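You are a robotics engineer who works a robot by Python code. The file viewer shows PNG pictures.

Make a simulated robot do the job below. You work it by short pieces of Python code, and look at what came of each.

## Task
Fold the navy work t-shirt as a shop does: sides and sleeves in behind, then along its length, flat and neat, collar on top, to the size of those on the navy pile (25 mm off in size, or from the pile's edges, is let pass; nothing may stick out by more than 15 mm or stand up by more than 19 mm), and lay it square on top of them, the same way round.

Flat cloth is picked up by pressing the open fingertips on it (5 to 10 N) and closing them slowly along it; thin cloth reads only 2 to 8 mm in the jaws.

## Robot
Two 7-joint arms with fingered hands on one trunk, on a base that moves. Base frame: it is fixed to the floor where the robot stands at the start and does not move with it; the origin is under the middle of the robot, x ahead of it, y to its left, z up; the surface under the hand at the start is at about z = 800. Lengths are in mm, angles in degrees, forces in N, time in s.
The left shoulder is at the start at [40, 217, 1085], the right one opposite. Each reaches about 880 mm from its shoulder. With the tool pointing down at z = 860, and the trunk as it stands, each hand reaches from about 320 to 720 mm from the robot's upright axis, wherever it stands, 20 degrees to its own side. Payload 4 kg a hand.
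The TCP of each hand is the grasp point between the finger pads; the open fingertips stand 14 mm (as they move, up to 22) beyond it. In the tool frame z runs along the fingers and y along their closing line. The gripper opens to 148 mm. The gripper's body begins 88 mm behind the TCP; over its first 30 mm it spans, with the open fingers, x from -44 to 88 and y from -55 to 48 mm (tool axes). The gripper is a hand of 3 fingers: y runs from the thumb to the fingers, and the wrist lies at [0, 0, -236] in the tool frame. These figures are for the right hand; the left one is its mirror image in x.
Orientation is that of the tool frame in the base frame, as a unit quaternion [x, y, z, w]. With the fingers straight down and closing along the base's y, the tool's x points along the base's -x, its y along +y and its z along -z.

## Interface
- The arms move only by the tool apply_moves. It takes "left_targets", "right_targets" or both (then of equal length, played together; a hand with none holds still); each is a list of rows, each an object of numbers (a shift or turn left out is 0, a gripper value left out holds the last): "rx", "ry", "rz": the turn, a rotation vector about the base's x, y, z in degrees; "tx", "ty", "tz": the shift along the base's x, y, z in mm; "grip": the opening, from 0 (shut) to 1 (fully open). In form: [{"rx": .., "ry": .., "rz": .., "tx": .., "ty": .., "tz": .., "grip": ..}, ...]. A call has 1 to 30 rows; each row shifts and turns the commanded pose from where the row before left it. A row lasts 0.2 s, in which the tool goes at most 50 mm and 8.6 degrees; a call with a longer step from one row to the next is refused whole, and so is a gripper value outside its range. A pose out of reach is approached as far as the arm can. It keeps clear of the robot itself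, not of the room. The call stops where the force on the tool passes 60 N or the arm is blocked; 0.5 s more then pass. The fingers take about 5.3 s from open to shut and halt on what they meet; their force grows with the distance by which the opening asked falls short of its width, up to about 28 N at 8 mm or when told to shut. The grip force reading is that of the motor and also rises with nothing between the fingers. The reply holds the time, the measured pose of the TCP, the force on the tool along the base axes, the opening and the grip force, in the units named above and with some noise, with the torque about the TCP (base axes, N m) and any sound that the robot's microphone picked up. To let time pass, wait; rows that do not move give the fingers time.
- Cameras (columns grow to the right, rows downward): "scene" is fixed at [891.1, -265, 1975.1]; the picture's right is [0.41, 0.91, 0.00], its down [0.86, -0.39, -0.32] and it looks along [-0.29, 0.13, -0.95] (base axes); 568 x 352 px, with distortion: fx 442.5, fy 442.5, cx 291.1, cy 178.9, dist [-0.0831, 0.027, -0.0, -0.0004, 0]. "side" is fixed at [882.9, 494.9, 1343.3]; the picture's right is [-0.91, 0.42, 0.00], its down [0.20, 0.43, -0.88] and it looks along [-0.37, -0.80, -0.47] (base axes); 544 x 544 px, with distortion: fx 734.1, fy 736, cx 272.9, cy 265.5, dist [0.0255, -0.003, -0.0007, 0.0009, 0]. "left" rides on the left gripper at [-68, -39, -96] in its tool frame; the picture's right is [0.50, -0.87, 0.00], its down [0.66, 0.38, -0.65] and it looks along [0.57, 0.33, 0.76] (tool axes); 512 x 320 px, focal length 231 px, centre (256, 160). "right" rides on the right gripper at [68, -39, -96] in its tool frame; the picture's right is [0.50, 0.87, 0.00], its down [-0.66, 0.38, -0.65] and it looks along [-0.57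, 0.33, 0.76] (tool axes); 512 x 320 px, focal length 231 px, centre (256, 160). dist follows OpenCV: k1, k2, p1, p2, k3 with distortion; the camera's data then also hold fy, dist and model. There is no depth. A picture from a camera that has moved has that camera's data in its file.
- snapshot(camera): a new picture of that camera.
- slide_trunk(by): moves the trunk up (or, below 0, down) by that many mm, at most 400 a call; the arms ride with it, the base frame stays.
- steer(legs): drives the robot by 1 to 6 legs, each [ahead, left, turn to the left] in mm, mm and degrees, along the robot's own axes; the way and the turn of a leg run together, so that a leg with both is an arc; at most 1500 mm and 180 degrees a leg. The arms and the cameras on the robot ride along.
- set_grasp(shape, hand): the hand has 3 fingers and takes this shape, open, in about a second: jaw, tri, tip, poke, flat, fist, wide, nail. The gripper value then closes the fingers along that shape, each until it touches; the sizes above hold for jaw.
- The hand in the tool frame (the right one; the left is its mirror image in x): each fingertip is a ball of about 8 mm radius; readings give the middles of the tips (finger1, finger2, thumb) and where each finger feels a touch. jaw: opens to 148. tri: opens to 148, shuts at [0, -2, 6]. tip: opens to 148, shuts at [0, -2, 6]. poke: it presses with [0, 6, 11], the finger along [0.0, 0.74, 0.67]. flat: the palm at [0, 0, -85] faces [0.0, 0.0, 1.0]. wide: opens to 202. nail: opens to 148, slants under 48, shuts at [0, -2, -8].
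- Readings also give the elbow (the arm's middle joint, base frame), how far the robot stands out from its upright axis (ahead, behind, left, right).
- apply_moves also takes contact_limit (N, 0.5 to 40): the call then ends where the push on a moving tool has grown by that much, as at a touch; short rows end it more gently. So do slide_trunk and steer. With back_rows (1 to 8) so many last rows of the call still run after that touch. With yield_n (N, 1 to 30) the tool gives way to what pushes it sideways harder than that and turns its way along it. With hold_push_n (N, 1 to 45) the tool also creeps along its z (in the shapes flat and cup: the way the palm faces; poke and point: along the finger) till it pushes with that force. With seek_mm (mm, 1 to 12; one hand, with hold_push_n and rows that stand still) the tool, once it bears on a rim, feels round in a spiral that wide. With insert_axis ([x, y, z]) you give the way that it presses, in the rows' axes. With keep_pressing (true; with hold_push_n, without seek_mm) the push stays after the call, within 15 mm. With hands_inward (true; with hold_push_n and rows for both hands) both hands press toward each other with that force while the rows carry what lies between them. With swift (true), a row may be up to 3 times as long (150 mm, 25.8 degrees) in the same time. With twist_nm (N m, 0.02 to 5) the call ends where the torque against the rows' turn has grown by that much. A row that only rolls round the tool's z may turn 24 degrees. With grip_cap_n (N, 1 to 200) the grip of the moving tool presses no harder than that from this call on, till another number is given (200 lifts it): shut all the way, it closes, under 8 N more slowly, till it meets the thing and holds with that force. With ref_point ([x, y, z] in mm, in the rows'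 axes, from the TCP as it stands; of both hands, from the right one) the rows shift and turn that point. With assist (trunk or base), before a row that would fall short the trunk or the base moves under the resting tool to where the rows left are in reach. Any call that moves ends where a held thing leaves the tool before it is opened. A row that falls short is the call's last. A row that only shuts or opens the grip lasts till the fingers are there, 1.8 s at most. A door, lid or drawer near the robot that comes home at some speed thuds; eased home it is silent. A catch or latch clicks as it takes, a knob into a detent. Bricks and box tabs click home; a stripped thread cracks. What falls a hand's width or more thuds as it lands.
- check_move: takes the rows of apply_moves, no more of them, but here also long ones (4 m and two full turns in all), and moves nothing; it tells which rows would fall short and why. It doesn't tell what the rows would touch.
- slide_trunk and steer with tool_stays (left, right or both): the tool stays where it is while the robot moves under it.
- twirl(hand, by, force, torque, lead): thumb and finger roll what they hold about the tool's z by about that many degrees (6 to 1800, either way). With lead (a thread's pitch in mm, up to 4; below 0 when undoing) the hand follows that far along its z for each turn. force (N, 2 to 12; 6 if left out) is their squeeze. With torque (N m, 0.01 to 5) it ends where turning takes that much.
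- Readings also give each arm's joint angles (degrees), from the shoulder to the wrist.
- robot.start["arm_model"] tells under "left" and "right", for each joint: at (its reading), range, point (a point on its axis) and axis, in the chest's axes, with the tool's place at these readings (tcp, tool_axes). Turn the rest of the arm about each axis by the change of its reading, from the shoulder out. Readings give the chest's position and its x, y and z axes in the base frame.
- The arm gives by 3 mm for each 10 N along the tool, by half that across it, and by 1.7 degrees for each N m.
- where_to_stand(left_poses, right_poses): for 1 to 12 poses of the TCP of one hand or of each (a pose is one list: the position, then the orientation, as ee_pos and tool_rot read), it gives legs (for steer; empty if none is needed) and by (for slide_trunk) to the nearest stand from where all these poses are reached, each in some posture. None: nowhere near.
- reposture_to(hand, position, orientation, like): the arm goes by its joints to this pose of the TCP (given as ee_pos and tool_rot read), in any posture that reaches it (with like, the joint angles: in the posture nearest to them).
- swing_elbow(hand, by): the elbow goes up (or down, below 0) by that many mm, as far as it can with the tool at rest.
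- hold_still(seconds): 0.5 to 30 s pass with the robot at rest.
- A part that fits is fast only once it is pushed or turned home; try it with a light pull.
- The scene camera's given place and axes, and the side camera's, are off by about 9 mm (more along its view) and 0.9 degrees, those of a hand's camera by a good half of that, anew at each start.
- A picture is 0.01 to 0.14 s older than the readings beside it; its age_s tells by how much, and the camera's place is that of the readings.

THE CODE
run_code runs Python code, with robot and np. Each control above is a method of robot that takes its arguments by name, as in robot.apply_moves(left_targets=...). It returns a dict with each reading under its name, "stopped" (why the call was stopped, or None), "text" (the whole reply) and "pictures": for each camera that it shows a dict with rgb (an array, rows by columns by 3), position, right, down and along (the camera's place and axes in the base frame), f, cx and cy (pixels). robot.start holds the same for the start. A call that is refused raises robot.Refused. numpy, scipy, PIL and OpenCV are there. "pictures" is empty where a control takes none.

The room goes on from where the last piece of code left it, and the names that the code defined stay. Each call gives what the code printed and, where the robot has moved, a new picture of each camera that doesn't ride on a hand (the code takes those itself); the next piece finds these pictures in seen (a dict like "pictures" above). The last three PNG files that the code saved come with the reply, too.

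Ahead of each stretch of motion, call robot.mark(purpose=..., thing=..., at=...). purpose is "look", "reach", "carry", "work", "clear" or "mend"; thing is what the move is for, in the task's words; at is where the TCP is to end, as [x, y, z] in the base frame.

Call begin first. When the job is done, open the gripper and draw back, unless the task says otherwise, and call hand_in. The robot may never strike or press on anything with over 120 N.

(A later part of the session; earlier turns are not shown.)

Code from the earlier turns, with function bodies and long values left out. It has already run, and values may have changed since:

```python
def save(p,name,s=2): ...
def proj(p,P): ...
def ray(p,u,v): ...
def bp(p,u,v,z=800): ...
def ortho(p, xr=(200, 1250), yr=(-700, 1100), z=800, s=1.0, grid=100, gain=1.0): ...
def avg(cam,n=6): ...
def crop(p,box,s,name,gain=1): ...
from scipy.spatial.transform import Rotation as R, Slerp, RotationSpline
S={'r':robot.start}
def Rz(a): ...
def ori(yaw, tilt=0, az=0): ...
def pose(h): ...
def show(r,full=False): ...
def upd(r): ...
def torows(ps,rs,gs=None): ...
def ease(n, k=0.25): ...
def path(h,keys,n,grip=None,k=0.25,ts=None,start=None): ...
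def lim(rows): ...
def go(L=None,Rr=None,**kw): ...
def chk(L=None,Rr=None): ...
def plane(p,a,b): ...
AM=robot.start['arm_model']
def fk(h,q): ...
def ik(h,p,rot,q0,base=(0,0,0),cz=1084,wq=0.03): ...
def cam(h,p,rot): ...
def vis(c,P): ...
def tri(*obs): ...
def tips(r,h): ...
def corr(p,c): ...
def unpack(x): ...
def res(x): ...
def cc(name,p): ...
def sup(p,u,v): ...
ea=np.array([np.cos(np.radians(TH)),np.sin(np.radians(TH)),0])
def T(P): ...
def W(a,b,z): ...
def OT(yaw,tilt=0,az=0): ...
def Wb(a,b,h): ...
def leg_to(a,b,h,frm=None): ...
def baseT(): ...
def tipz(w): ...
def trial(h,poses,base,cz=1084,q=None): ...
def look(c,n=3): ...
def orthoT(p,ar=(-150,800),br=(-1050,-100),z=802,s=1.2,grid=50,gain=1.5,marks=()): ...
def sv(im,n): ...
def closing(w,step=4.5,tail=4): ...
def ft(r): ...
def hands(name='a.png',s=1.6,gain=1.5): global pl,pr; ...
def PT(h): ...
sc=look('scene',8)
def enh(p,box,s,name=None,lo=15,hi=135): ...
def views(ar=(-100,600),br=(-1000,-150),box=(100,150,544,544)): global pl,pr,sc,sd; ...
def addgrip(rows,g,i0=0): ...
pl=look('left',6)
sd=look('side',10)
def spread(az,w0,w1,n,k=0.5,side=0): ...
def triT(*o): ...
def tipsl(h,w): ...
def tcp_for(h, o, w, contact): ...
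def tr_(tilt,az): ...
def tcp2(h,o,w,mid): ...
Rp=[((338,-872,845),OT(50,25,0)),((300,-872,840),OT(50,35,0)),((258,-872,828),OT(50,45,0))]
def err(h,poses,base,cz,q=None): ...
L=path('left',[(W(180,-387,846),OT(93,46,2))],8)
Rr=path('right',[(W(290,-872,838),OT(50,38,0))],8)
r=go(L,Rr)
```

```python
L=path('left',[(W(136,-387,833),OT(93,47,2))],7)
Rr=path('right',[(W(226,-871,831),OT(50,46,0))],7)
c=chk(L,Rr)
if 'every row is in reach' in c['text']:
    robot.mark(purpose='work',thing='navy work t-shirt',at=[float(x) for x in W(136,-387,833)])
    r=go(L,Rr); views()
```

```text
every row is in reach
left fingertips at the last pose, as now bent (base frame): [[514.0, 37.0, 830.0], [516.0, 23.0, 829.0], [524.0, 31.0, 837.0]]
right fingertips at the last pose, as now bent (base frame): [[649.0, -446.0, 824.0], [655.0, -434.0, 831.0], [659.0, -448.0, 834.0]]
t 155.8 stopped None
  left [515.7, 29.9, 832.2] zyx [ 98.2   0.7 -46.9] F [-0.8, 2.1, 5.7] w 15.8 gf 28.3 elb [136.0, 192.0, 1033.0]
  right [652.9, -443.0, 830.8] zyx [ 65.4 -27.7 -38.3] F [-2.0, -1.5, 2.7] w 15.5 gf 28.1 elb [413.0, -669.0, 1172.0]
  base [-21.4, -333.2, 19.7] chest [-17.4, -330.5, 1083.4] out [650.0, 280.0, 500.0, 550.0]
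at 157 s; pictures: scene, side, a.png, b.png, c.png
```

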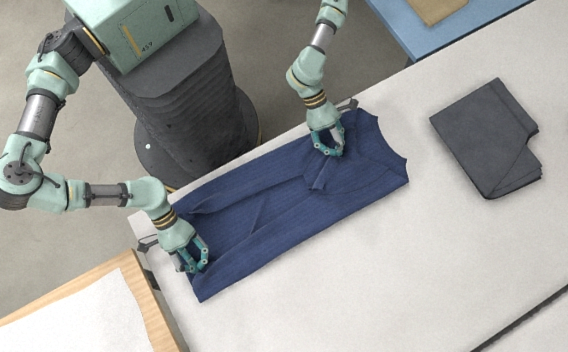

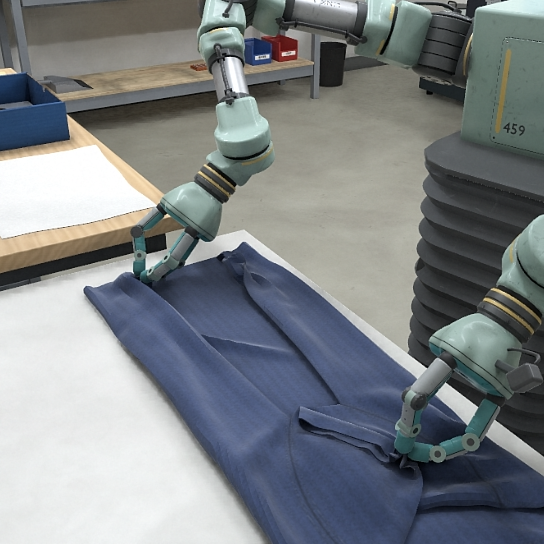

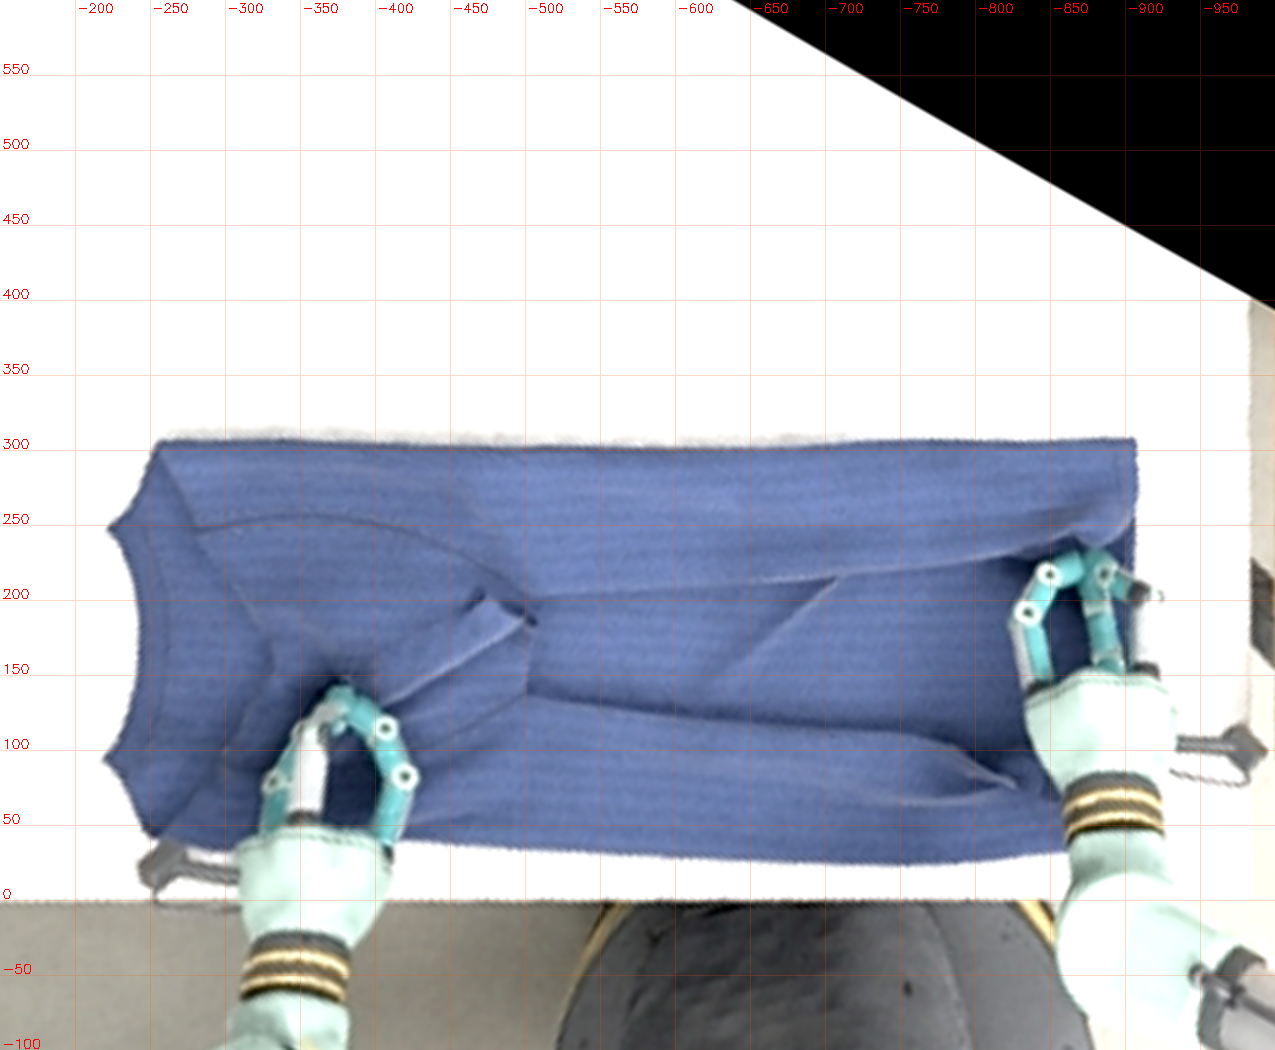

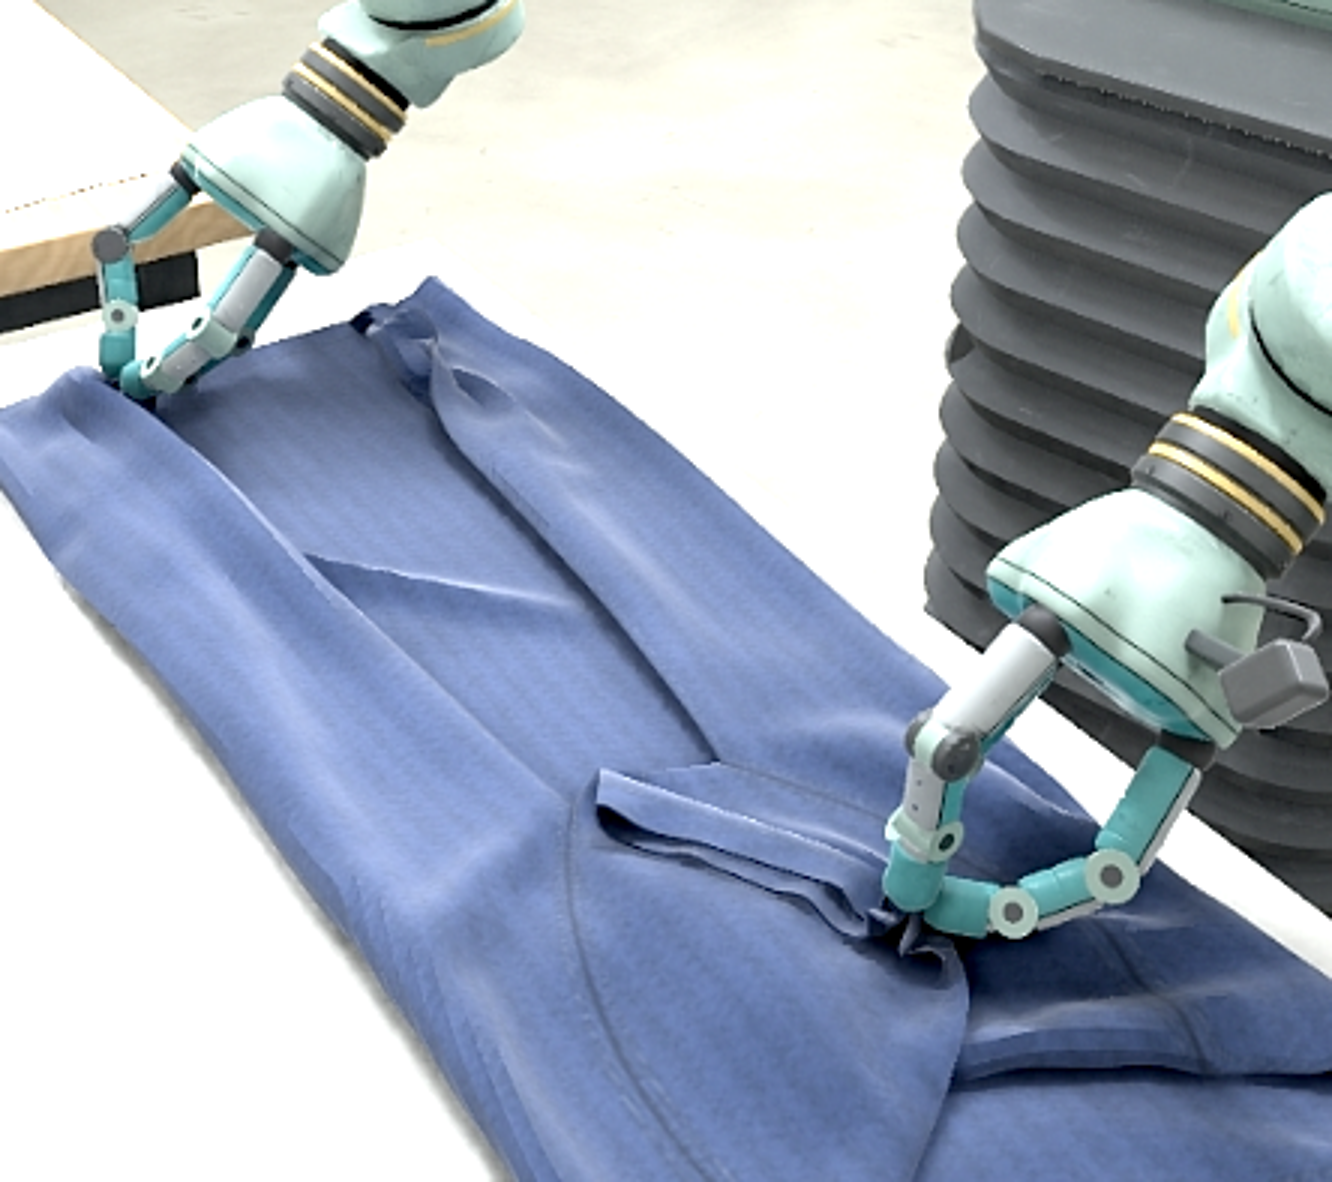

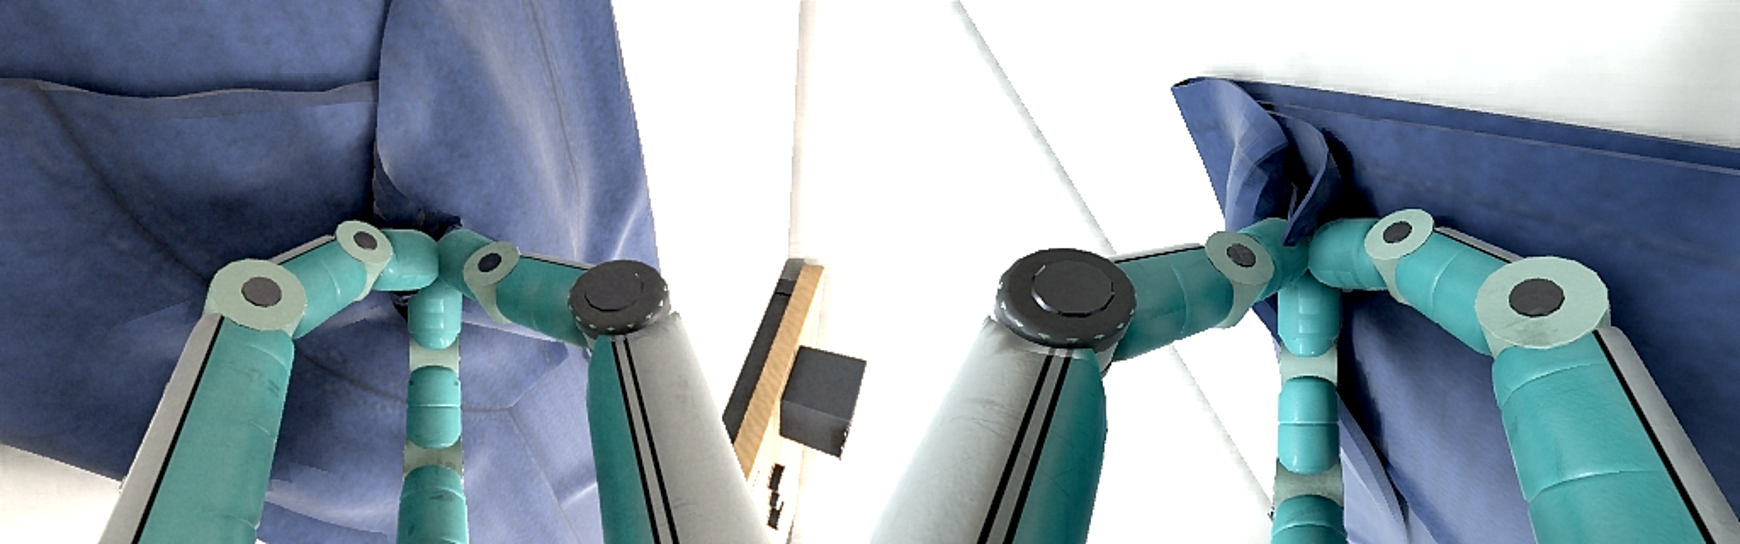

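```python
robot.mark(purpose='clear',thing='navy work t-shirt',at=[float(x) for x in W(95,-387,885)])
pR=(W(211,-871,830),OT(50,46,0))
R1=path('right',[pR],3)
L1=[{} for _ in R1]
ws=[21,27,33,39,45,50,50]
L2=[{'grip':w/148,'tz':0.4} for w in ws]; R2=[{'grip':w/148,'tz':0.6} for w in ws]
pl0,ol0=pose('left')
L3=path('left',[(W(108,-387,855),OT(93,44,2)),(W(100,-387,905),OT(93,30,2))],7,start=(pl0+[0,0,2.8],ol0))
R3=path('right',[(W(183,-871,855),OT(50,43,0)),(W(180,-871,905),OT(60,28,0))],7,start=(pR[0]+[0,0,4.2],pR[1]))
L=L1+L2+L3;Rr=R1+R2+R3
for x in L[:3]: x['tx']=0
c=chk(L,Rr)
if 'every row is in reach' in c['text']:
    r=go(L,Rr); views(box=(60,200,544,544))
```

```text
right hand would fall short: row 2 (row 2: joint 3, 5 at its end (1 is at the shoulder); short by 6.0 mm and 0.0 degrees; another posture of the arm reaches the last pose; with assist the robot looks for a place from which the rows are in reach)
left fingertips at the last pose, as now bent (base frame): [[478.0, 32.0, 903.0], [479.0, 18.0, 902.0], [489.0, 27.0, 907.0]]
right fingertips at the last pose, as now bent (base frame): [[602.0, -453.0, 900.0], [607.0, -440.0, 903.0], [615.0, -452.0, 907.0]]
at 157 s; pictures: scene, side
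```

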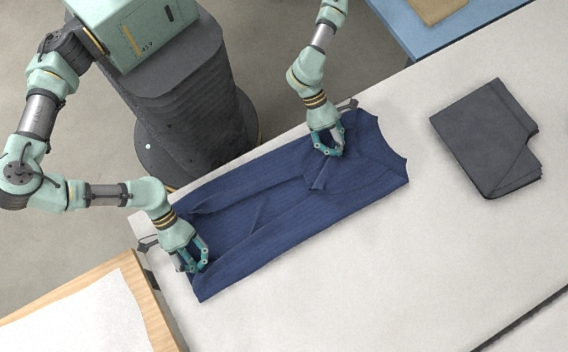

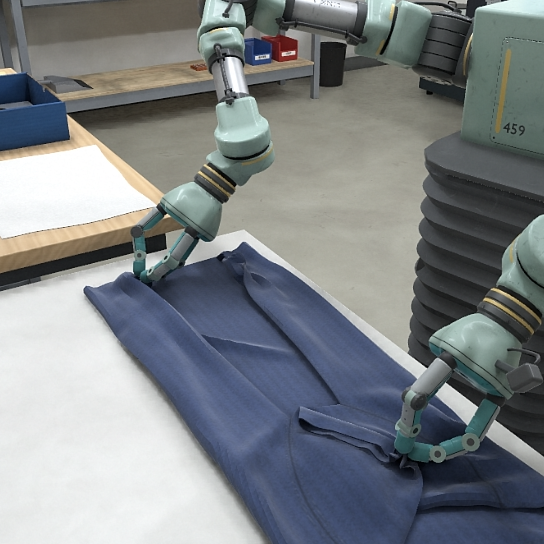

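```python
pR=(W(211,-871,830),OT(52,42,4))
R1=path('right',[pR],3)
R3=path('right',[(W(185,-871,857),OT(54,34,6)),(W(182,-871,905),OT(65,20,8))],7,start=(pR[0]+[0,0,4.2],pR[1]))
Rr=R1+R2+R3
c=chk(L,Rr)
if 'every row is in reach' in c['text']:
    r=go(L,Rr); views(box=(60,200,544,544))
```

```text
every row is in reach
left fingertips at the last pose, as now bent (base frame): [[478.0, 32.0, 903.0], [479.0, 18.0, 902.0], [489.0, 27.0, 907.0]]
right fingertips at the last pose, as now bent (base frame): [[604.0, -453.0, 901.0], [608.0, -439.0, 903.0], [617.0, -451.0, 906.0]]
t 166.7 stopped None
  left [480.6, 25.9, 904.5] zyx [ 98.4   0.8 -30.2] F [-0.2, 2.4, 5.1] w 48.2 gf 0.1 elb [145.0, 190.0, 1108.0]
  right [608.7, -447.7, 905.4] zyx [ 72.3 -11.  -17. ] F [-1.7, -1.4, 2.4] w 50.5 gf 0.0 elb [389.0, -705.0, 1189.0]
  base [-21.4, -333.2, 19.7] chest [-17.4, -330.7, 1084.1] out [640.0, 280.0, 500.0, 570.0]
at 167 s; pictures: scene, side, a.png, b.png, c.png
```

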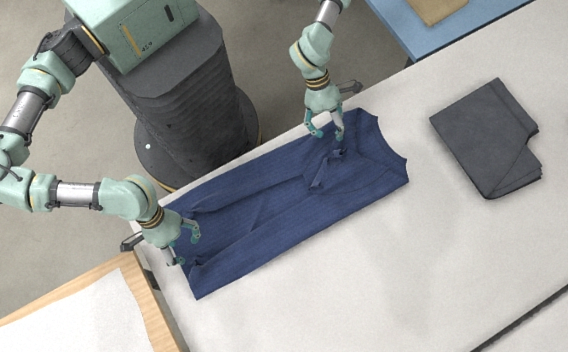

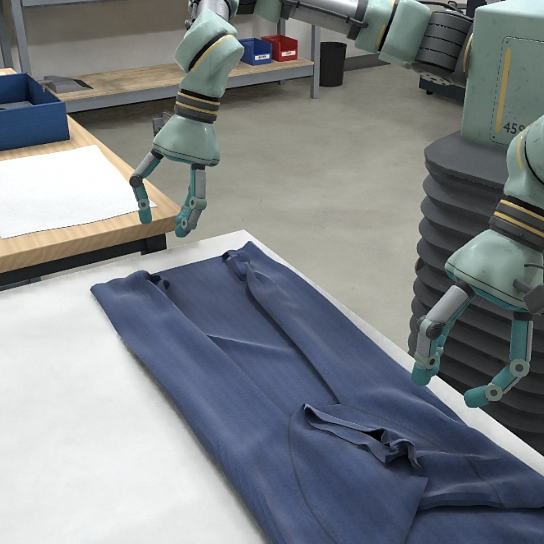

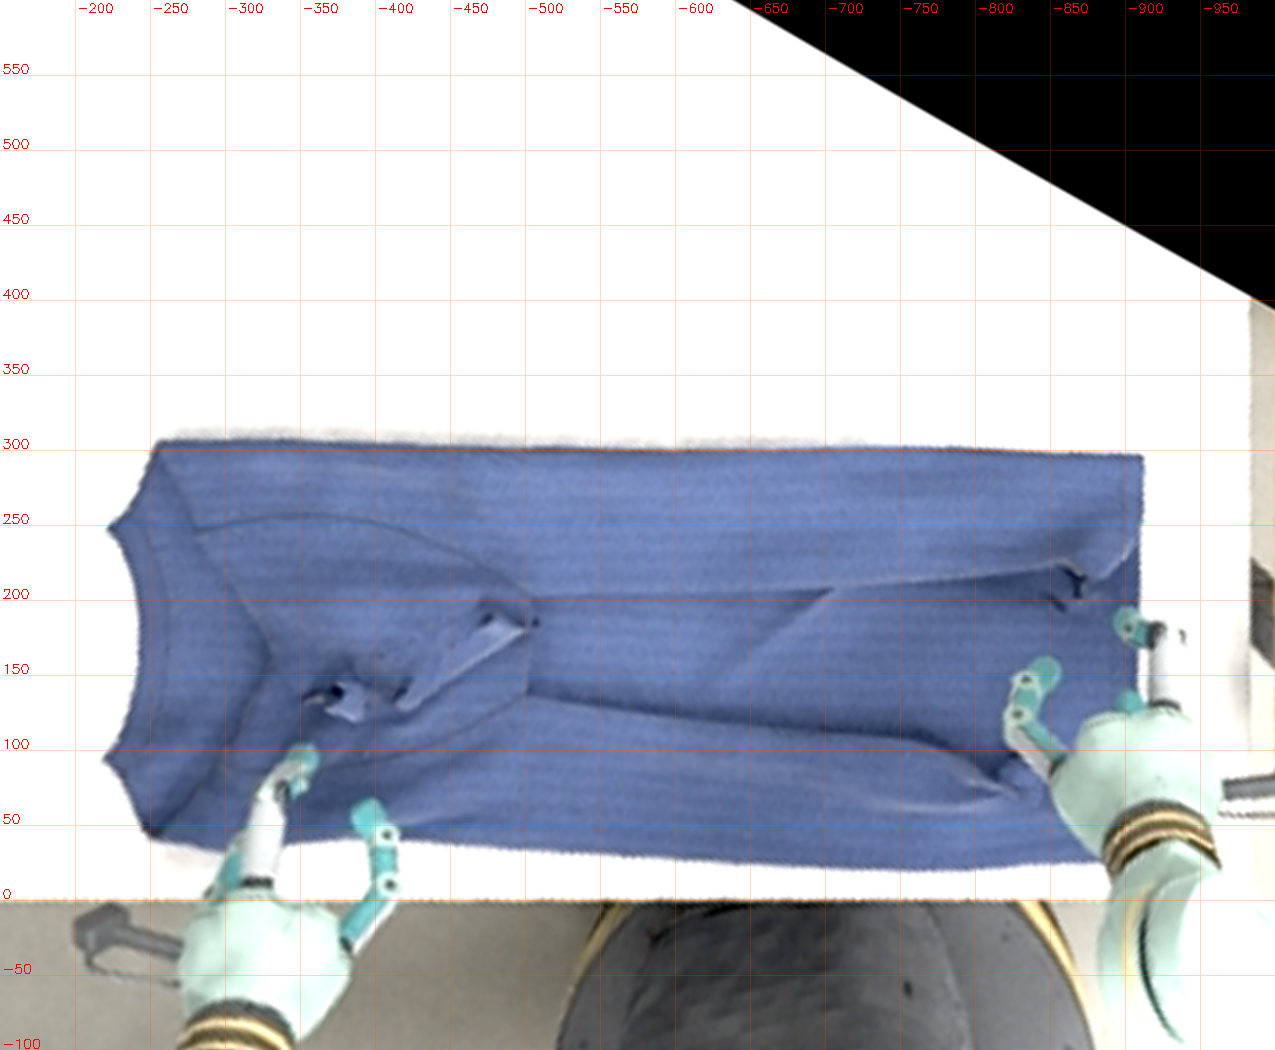

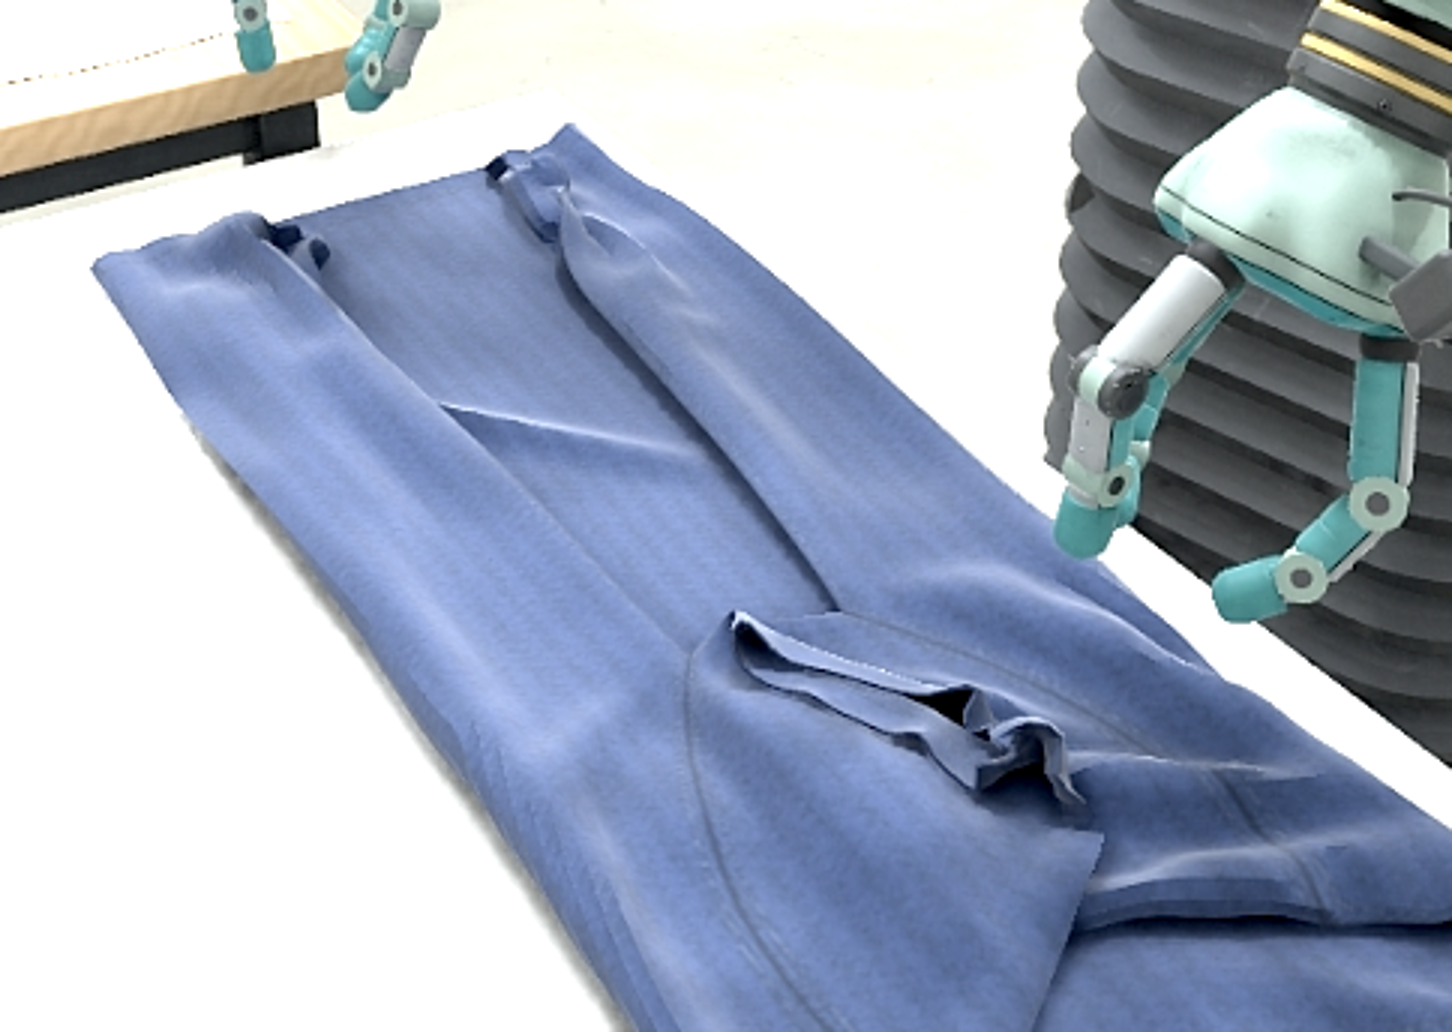

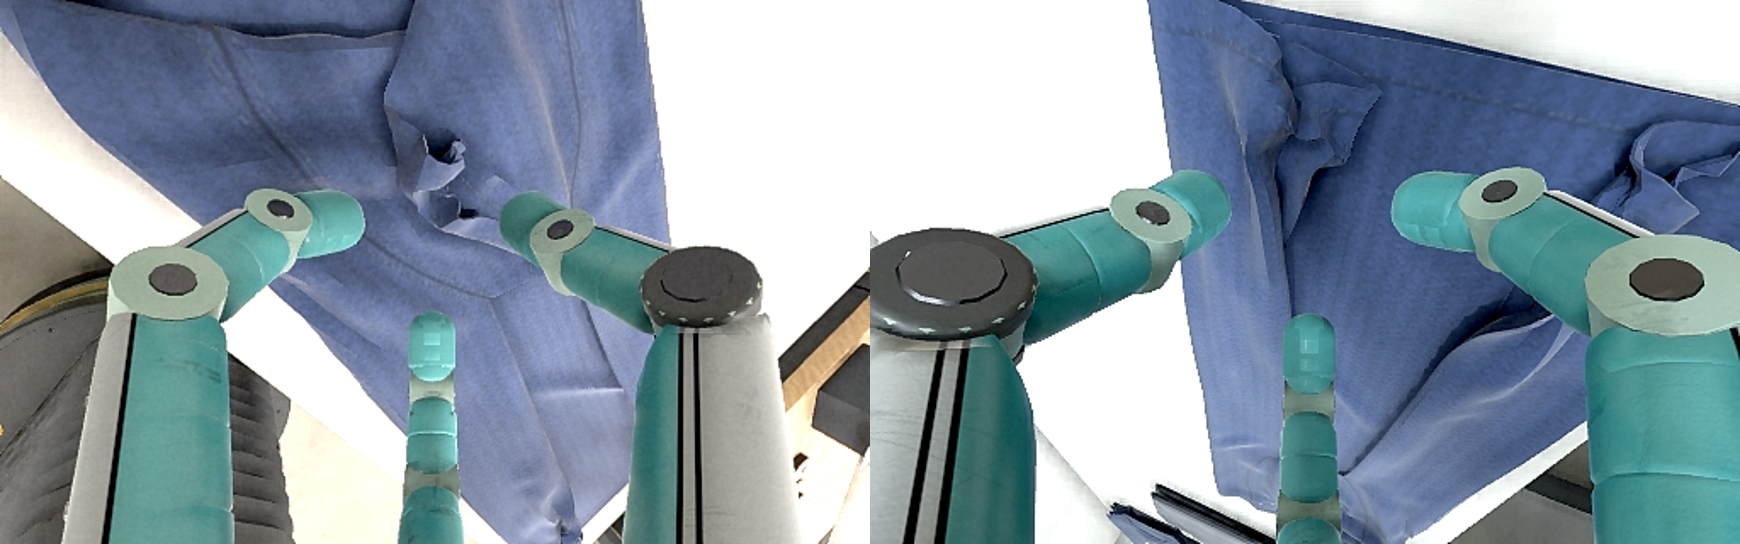

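```python
enh(sd,(290,380,440,490),8,'a.png')
enh(pl,(210,50,330,170),9,'b.png')
sv(orthoT(sc,(60,260),(-540,-320),z=815,s=5,grid=20),'c.png')
```

```text
at 167 s; pictures: a.png, b.png, c.png
```

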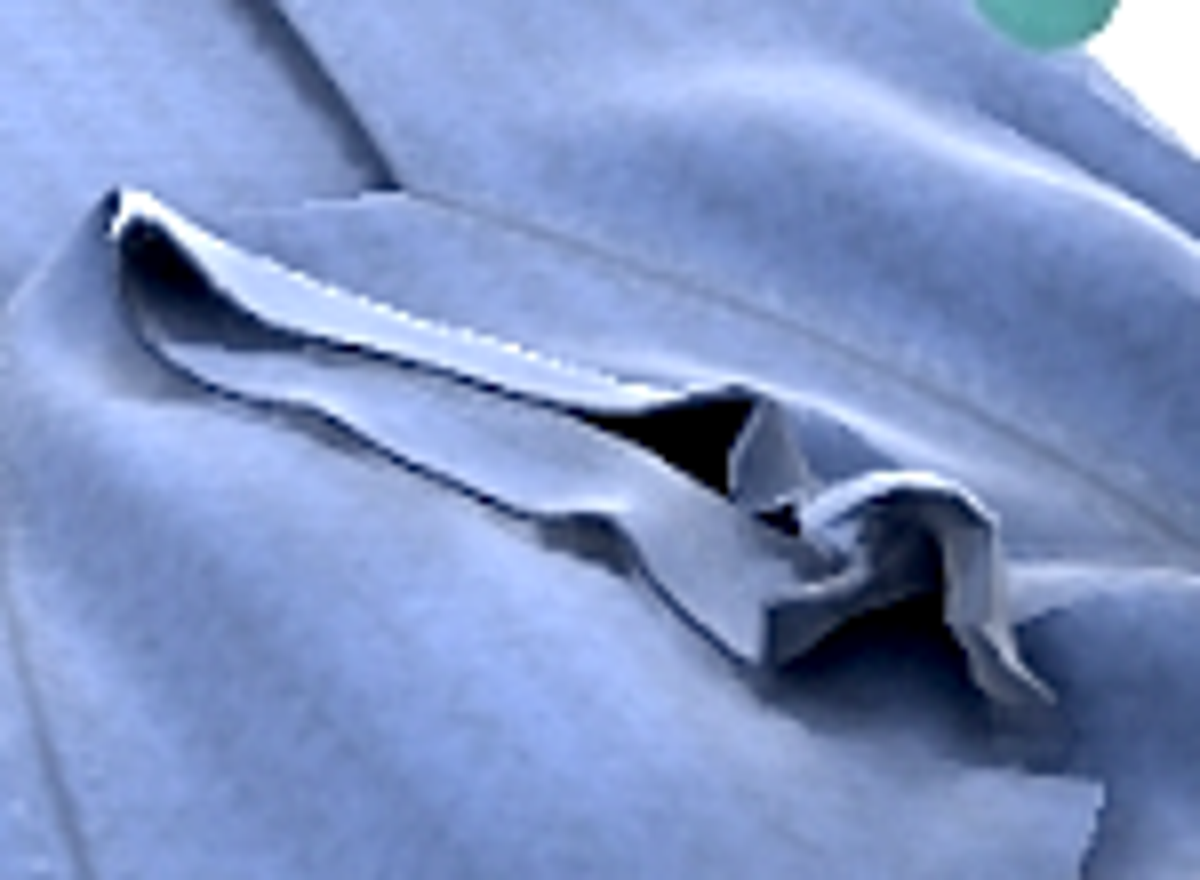

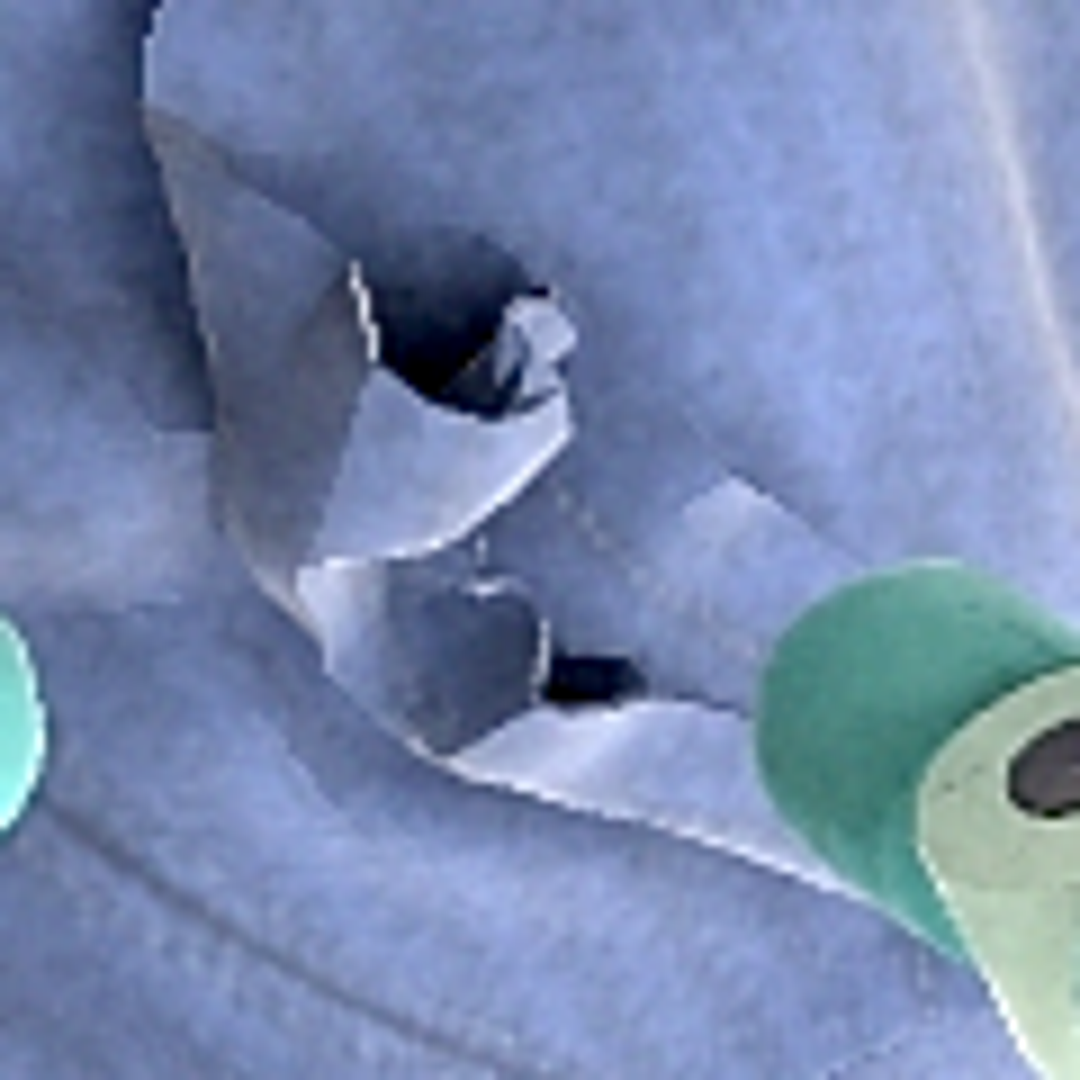

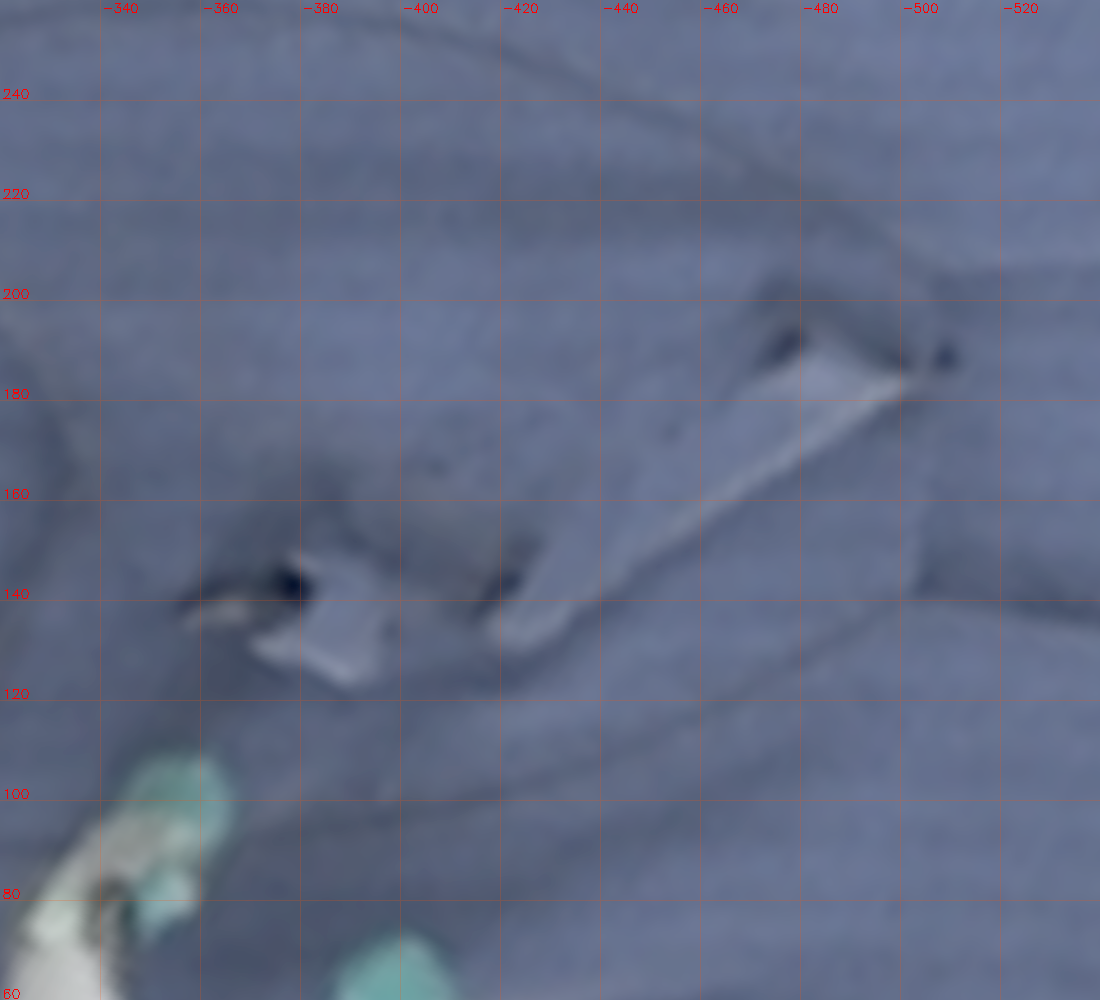

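```python
def scp(a,b,z=815): return tuple(proj(sc,W(a,b,z)))
try:
    print(triT((sd,405,440),(pl,263.3,96.7)))
    print(triT((sd,382.5,428.8),(pl,276.7,128.9)))
    print(triT((sd,305.6,405),(sc,*scp(184,-495))))
    print(triT((sd,290+1100/8,380+790/8),(pl,210+148/9,50+105/9)))
    print(triT((sd,290+770/8,380+605/8),(pl,210+540/9,50+292/9)))
except Exception as e: print(e)
for h in ('left','right'):
    print(h,[j['range'] for j in robot.start['arm_model'][h]['joints']] if 'joints' in robot.start['arm_model'][h] else robot.start['arm_model'][h])
```

```text
(array([ 144.6, -386.4,  840.8]), [0.1, 0.1])
(array([ 145. , -422.2,  830.5]), [1.4, 1.4])
(array([ 188.7, -498. ,  827.2]), [1.7, 1.7])
(array([ 140.2, -354.6,  813.5]), [0.5, 0.5])
(array([ 162.9, -389. ,  824.6]), [2.2, 2.2])
left {'at': [115.97, 20.93, -100.15, 80.96, -103.91, 114.22, -69.07], 'range': [[-66.0, 170.0], [-23.0, 147.0], [-147.0, 147.0], [2.0, 144.0], [-164.0, 164.0], [-164.0, 164.0], [-172.0, 172.0]], 'point': [[35.0, 147.1, 0.9], [35.0, 217.2, 0.9], [126.8, 256.4, 46.1], [352.8, 320.2, 151.5], [422.1, 259.4, 169.3], [520.3, 98.5, 181.2], [520.7, 98.4, 126.2]], 'axis': [[0.0, -1.0, 0.0006], [-0.442, 0.0006, 0.897], [-0.8378, -0.3575, -0.4126], [0.3786, 0.1641, -0.9109], [-0.5201, 0.8518, -0.0627], [0.3046, 0.8101, 0.501], [-0.0073, 0.0017, 1.0]], 'slides': [False, False, False, False, False, False, False], 'tcp': [522.1, 98.1, -54.5], 'tool_axes': [[-1.0, -0.0014, -0.0073], [-0.0014, 1.0, -0.0018], [0.0073, -0.0017, -1.0]]}
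right {'at': [121.81, 41.02, -81.61, 103.34, -115.51, 144.37, 102.74], 'range': [[-66.0, 170.0], [-23.0, 147.0], [-147.0, 147.0], [2.0, 144.0], [-164.0, 164.0], [-164.0, 164.0], [-172.0, 172.0]], 'point': [[35.0, -145.7, 1.1], [35.0, -215.9, 1.1], [105.1, -287.8, 45.1], [282.7, -433.1, 161.6], [332.5, -369.1, 208.9], [391.5, -203.2, 277.4], [392.0, -203.2, 222.4]], 'axis': [[0.0, -1.0, 0.0006], [0.5309, -0.0005, -0.8474], [0.6393, -0.6561, 0.401], [-0.6064, -0.1096, 0.7875], [0.3125, 0.8779, 0.3628], [-0.1889, 0.8443, -0.5015], [0.0096, 0.0006, -1.0]], 'slides': [False, False, False, False, False, False, False], 'tcp': [393.8, -203.1, 41.7], 'tool_axes': [[-0.9999, -0.0032, -0.0096], [-0.0032, 1.0, 0.0006], [0.0096, 0.0006, -1.0]]}
at 167 s; pictures: none, as the robot has not moved
```

```python
def RA(d): return R.from_rotvec(np.radians(d)*np.r_[ea[:2],0])   # +d: downward fingers swing toward +b
def seq(h,poses,base,cz=1084,q=None):
    q=S['r'][h+'_joint angles'] if q is None else q
    out=[]
    for p,o in poses:
        q,e1,e2,pts=ik(h,W(*p),o,q,Wb(*base),cz);out.append((round(e1),q.round().astype(int).tolist(),T(pts[3]).round().astype(int).tolist()))
    return out,q
o0=OT(90,22,0)
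print(T(W(0,0,0)+(RA(-40)*o0).apply([0,0,100])))
H1={'left':[((60,-868,830),o0),((64,-720,965),RA(-10)*o0),((68,-570,1085),RA(-20)*o0)],'right':[((272,-868,830),o0),((276,-720,965),RA(-10)*o0),((280,-570,1085),RA(-20)*o0)]}
for base in [(-300,-950,40),(-330,-950,40),(-330,-900,35),(-360,-900,30),(-330,-850,25),(-300,-850,30)]:
    print(base)
    for h in H1:
        o,q=seq(h,H1[h],base)
        for x in o: print('  ',h,x)
```

```text
[ 37.46065934 -59.59822936 -71.02640395]
(-300, -950, 40)
   left (0, [89, -9, -97, 116, -147, 100, 57], [-81, -595, 1076])
   left (0, [95, 18, -77, 115, -123, 98, 31], [-191, -466, 1122])
   left (0, [101, 29, -70, 87, -105, 107, -7], [-261, -432, 1163])
   right (0, [113, 46, -130, 119, -133, 84, 91], [224, -1115, 1173])
   right (0, [119, 18, -122, 83, -112, 102, 62], [171, -954, 1243])
   right (39, [111, -17, -124, 11, -125, 131, 6], [35, -781, 1195])
(-330, -950, 40)
   left (0, [89, -10, -96, 109, -144, 97, 53], [-108, -602, 1076])
   left (0, [95, 15, -78, 108, -123, 96, 27], [-206, -478, 1124])
   left (0, [102, 25, -71, 80, -106, 106, -9], [-266, -445, 1168])
   right (0, [113, 47, -130, 113, -130, 81, 86], [194, -1119, 1171])
   right (0, [118, 18, -124, 77, -111, 101, 57], [143, -952, 1237])
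   right (47, [111, -15, -123, 11, -125, 127, 7], [16, -787, 1193])
(-330, -900, 35)
   left (0, [89, -14, -96, 109, -146, 101, 58], [-71, -593, 1077])
   left (0, [95, 14, -78, 114, -126, 99, 37], [-161, -445, 1126])
   left (0, [101, 29, -68, 92, -108, 106, 4], [-243, -388, 1161])
   right (0, [113, 48, -130, 115, -131, 80, 83], [177, -1119, 1171])
   right (0, [119, 19, -123, 82, -112, 99, 58], [140, -950, 1243])
   right (33, [111, -17, -124, 11, -124, 129, 3], [17, -761, 1195])
(-360, -900, 30)
   left (0, [89, -10, -96, 105, -145, 100, 57], [-81, -595, 1077])
   left (0, [96, 17, -79, 111, -126, 98, 37], [-165, -447, 1127])
   left (0, [102, 32, -70, 90, -108, 105, 4], [-244, -388, 1163])
   right (0, [110, 40, -128, 104, -125, 75, 76], [136, -1116, 1169])
   right (0, [116, 11, -123, 69, -109, 97, 49], [95, -941, 1230])
   right (54, [111, -20, -122, 11, -121, 121, 6], [-15, -781, 1191])
(-330, -850, 25)
   left (0, [89, -13, -97, 109, -148, 106, 66], [-22, -590, 1079])
   left (0, [96, 17, -78, 121, -130, 104, 50], [-96, -417, 1130])
   left (0, [100, 37, -65, 106, -110, 107, 19], [-199, -329, 1154])
   right (0, [111, 42, -128, 111, -128, 75, 77], [143, -1115, 1172])
   right (0, [118, 13, -121, 81, -110, 96, 55], [117, -945, 1245])
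   right (31, [110, -20, -92, 16, -156, 133, 0], [16, -758, 1199])
(-300, -850, 30)
   left (0, [89, -17, -97, 112, -149, 107, 67], [-11, -591, 1079])
   left (0, [96, 13, -76, 124, -130, 105, 50], [-89, -415, 1129])
   left (0, [99, 34, -63, 107, -110, 108, 18], [-196, -328, 1152])
   right (0, [113, 49, -130, 122, -134, 80, 84], [184, -1119, 1172])
   right (0, [121, 20, -121, 93, -113, 99, 63], [161, -950, 1254])
   right (9, [112, -20, -114, 12, -137, 137, -2], [38, -730, 1202])
at 167 s; pictures: none, as the robot has not moved
```

```python
rg=np.array(AM['left']['range'])
def score(H,base,cz,q0=None):
    E=0;M=99;qs={}
    for h in H:
        o,q=seq(h,H[h],base,cz,None if q0 is None else q0[h]);qs[h]=q
        E=max(E,max(x[0] for x in o))
        for x in o:
            qq=np.array(x[1]);m=np.minimum(qq-rg[:,0],rg[:,1]-qq);m[3]=min(qq[3]-20,144-qq[3]);M=min(M,m.min())
    return E,M,qs
H1={'left':[((60,-868,830),o0),((64,-720,965),o0),((68,-570,1085),o0)],'right':[((272,-868,830),o0),((276,-720,965),o0),((280,-570,1085),o0)]}
res=[]
for cz in (1084,1160):
  for a in (-290,-330):
    for b in (-800,-860,-920):
      for hd in (15,25,35,45):
        E,M,_=score(H1,(a,b,hd),cz);res.append((E,-M,cz,a,b,hd))
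for x in sorted(res)[:10]: print(x)
for tl in (25,40):
  oe=RA(-tl)*OT(90,22,0);om=RA(-tl/2)*o0
  H2={'left':[((68,-570,1085),o0),((72,-440,955),om),((74,-320,835),oe)],'right':[((280,-570,1085),o0),((284,-440,955),om),((286,-320,835),oe)]}
  res=[]
  q0={'left':[96,13,-76,124,-130,105,50],'right':[113,49,-130,122,-134,80,84]}
  for cz in (1084,1160):
    for a in (-290,-330):
      for b in (-380,-440,-500,-560):
        for hd in (15,25,35,45):
          E,M,_=score(H2,(a,b,hd),cz,q0);res.append((E,-M,cz,a,b,hd))
  print(tl)
  for x in sorted(res)[:8]: print(x)
```

```text
(0, np.float64(-11.0), 1084, -290, -860, 25)
(0, np.float64(-9.0), 1084, -290, -920, 35)
(0, np.float64(-9.0), 1084, -290, -800, 15)
(0, np.float64(-9.0), 1160, -330, -920, 35)
(0, np.float64(-6.0), 1084, -290, -920, 45)
(0, np.float64(-6.0), 1160, -330, -860, 25)
(0, np.float64(-6.0), 1160, -330, -800, 15)
(0, np.float64(-6.0), 1160, -290, -920, 45)
(0, np.float64(-5.0), 1160, -290, -920, 35)
(0, np.float64(-4.0), 1084, -330, -920, 45)
25
(0, np.float64(-6.0), 1084, -290, -560, 25)
(0, np.float64(-6.0), 1084, -290, -560, 35)
(0, np.float64(-5.0), 1084, -330, -560, 35)
(0, np.float64(-5.0), 1084, -290, -500, 25)
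(0, np.float64(-5.0), 1160, -290, -560, 35)
(0, np.float64(-4.0), 1084, -330, -500, 25)
(0, np.float64(-4.0), 1160, -330, -560, 35)
(0, np.float64(-3.0), 1084, -330, -440, 15)
40
(0, np.float64(-6.0), 1084, -290, -560, 35)
(0, np.float64(-5.0), 1084, -290, -500, 25)
(0, np.float64(-3.0), 1084, -330, -440, 15)
(0, np.float64(-3.0), 1084, -290, -560, 45)
(0, np.float64(-3.0), 1084, -290, -440, 15)
(0, np.float64(-3.0), 1160, -290, -500, 25)
(0, np.float64(-3.0), 1160, -290, -440, 15)
(0, np.float64(1.0), 1084, -330, -500, 25)
at 167 s; pictures: none, as the robot has not moved
```

```python
robot.mark(purpose='work',thing='navy work t-shirt',at=[float(x) for x in W(148,-387,823)])
oL=OT(93,6,0); oR=OT(80,6,0)
La=addgrip(path('left',[(W(146,-385,872),oL),(W(148,-387,850),oL)],7),14/148)
Ra=addgrip(path('right',[(W(222,-864,865),oR),(W(222,-864,846),oR)],7),14/148)
La+= [{'tz':-11},{'tz':-9},{'tz':-5},{'tz':-2},{'tz':0}]
Ra+= [{'tz':-11},{'tz':-9},{'tz':-5},{'tz':-2},{'tz':0}]
c=chk(La,Ra)
if 'every row is in reach' in c['text']:
    r=go(La,Ra); print(r['left_fingertips'],r['right_fingertips']); views(box=(60,200,544,544))
```

```text
every row is in reach
left fingertips at the last pose, as now bent (base frame): [[508.0, 56.0, 816.0], [516.0, -1.0, 816.0], [560.0, 35.0, 821.0]]
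right fingertips at the last pose, as now bent (base frame): [[630.0, -466.0, 810.0], [634.0, -408.0, 812.0], [681.0, -440.0, 816.0]]
t 169.7 stopped None
  left [527.7, 30.5, 824.4] zyx [98.7  0.1 -6. ] F [3.0, 1.8, 8.0] w 14.5 gf 0.1 elb [233.0, 108.0, 1089.0]
  right [648.0, -437.7, 820.3] zyx [85.5 -0.8 -6. ] F [-2.7, -1.6, 6.9] w 13.2 gf 0.0 elb [434.0, -630.0, 1147.0]
  base [-21.4, -333.2, 19.7] chest [-17.3, -330.9, 1084.1] out [700.0, 280.0, 400.0, 520.0]
[[-13.9, 7.0, 5.7], [13.2, 6.5, 4.9], [0.3, -14.7, 6.1]] [[13.1, 8.2, 6.0], [-13.6, 6.5, 4.6], [-0.2, -14.9, 5.8]]
at 170 s; pictures: scene, side, a.png, b.png, c.png
```

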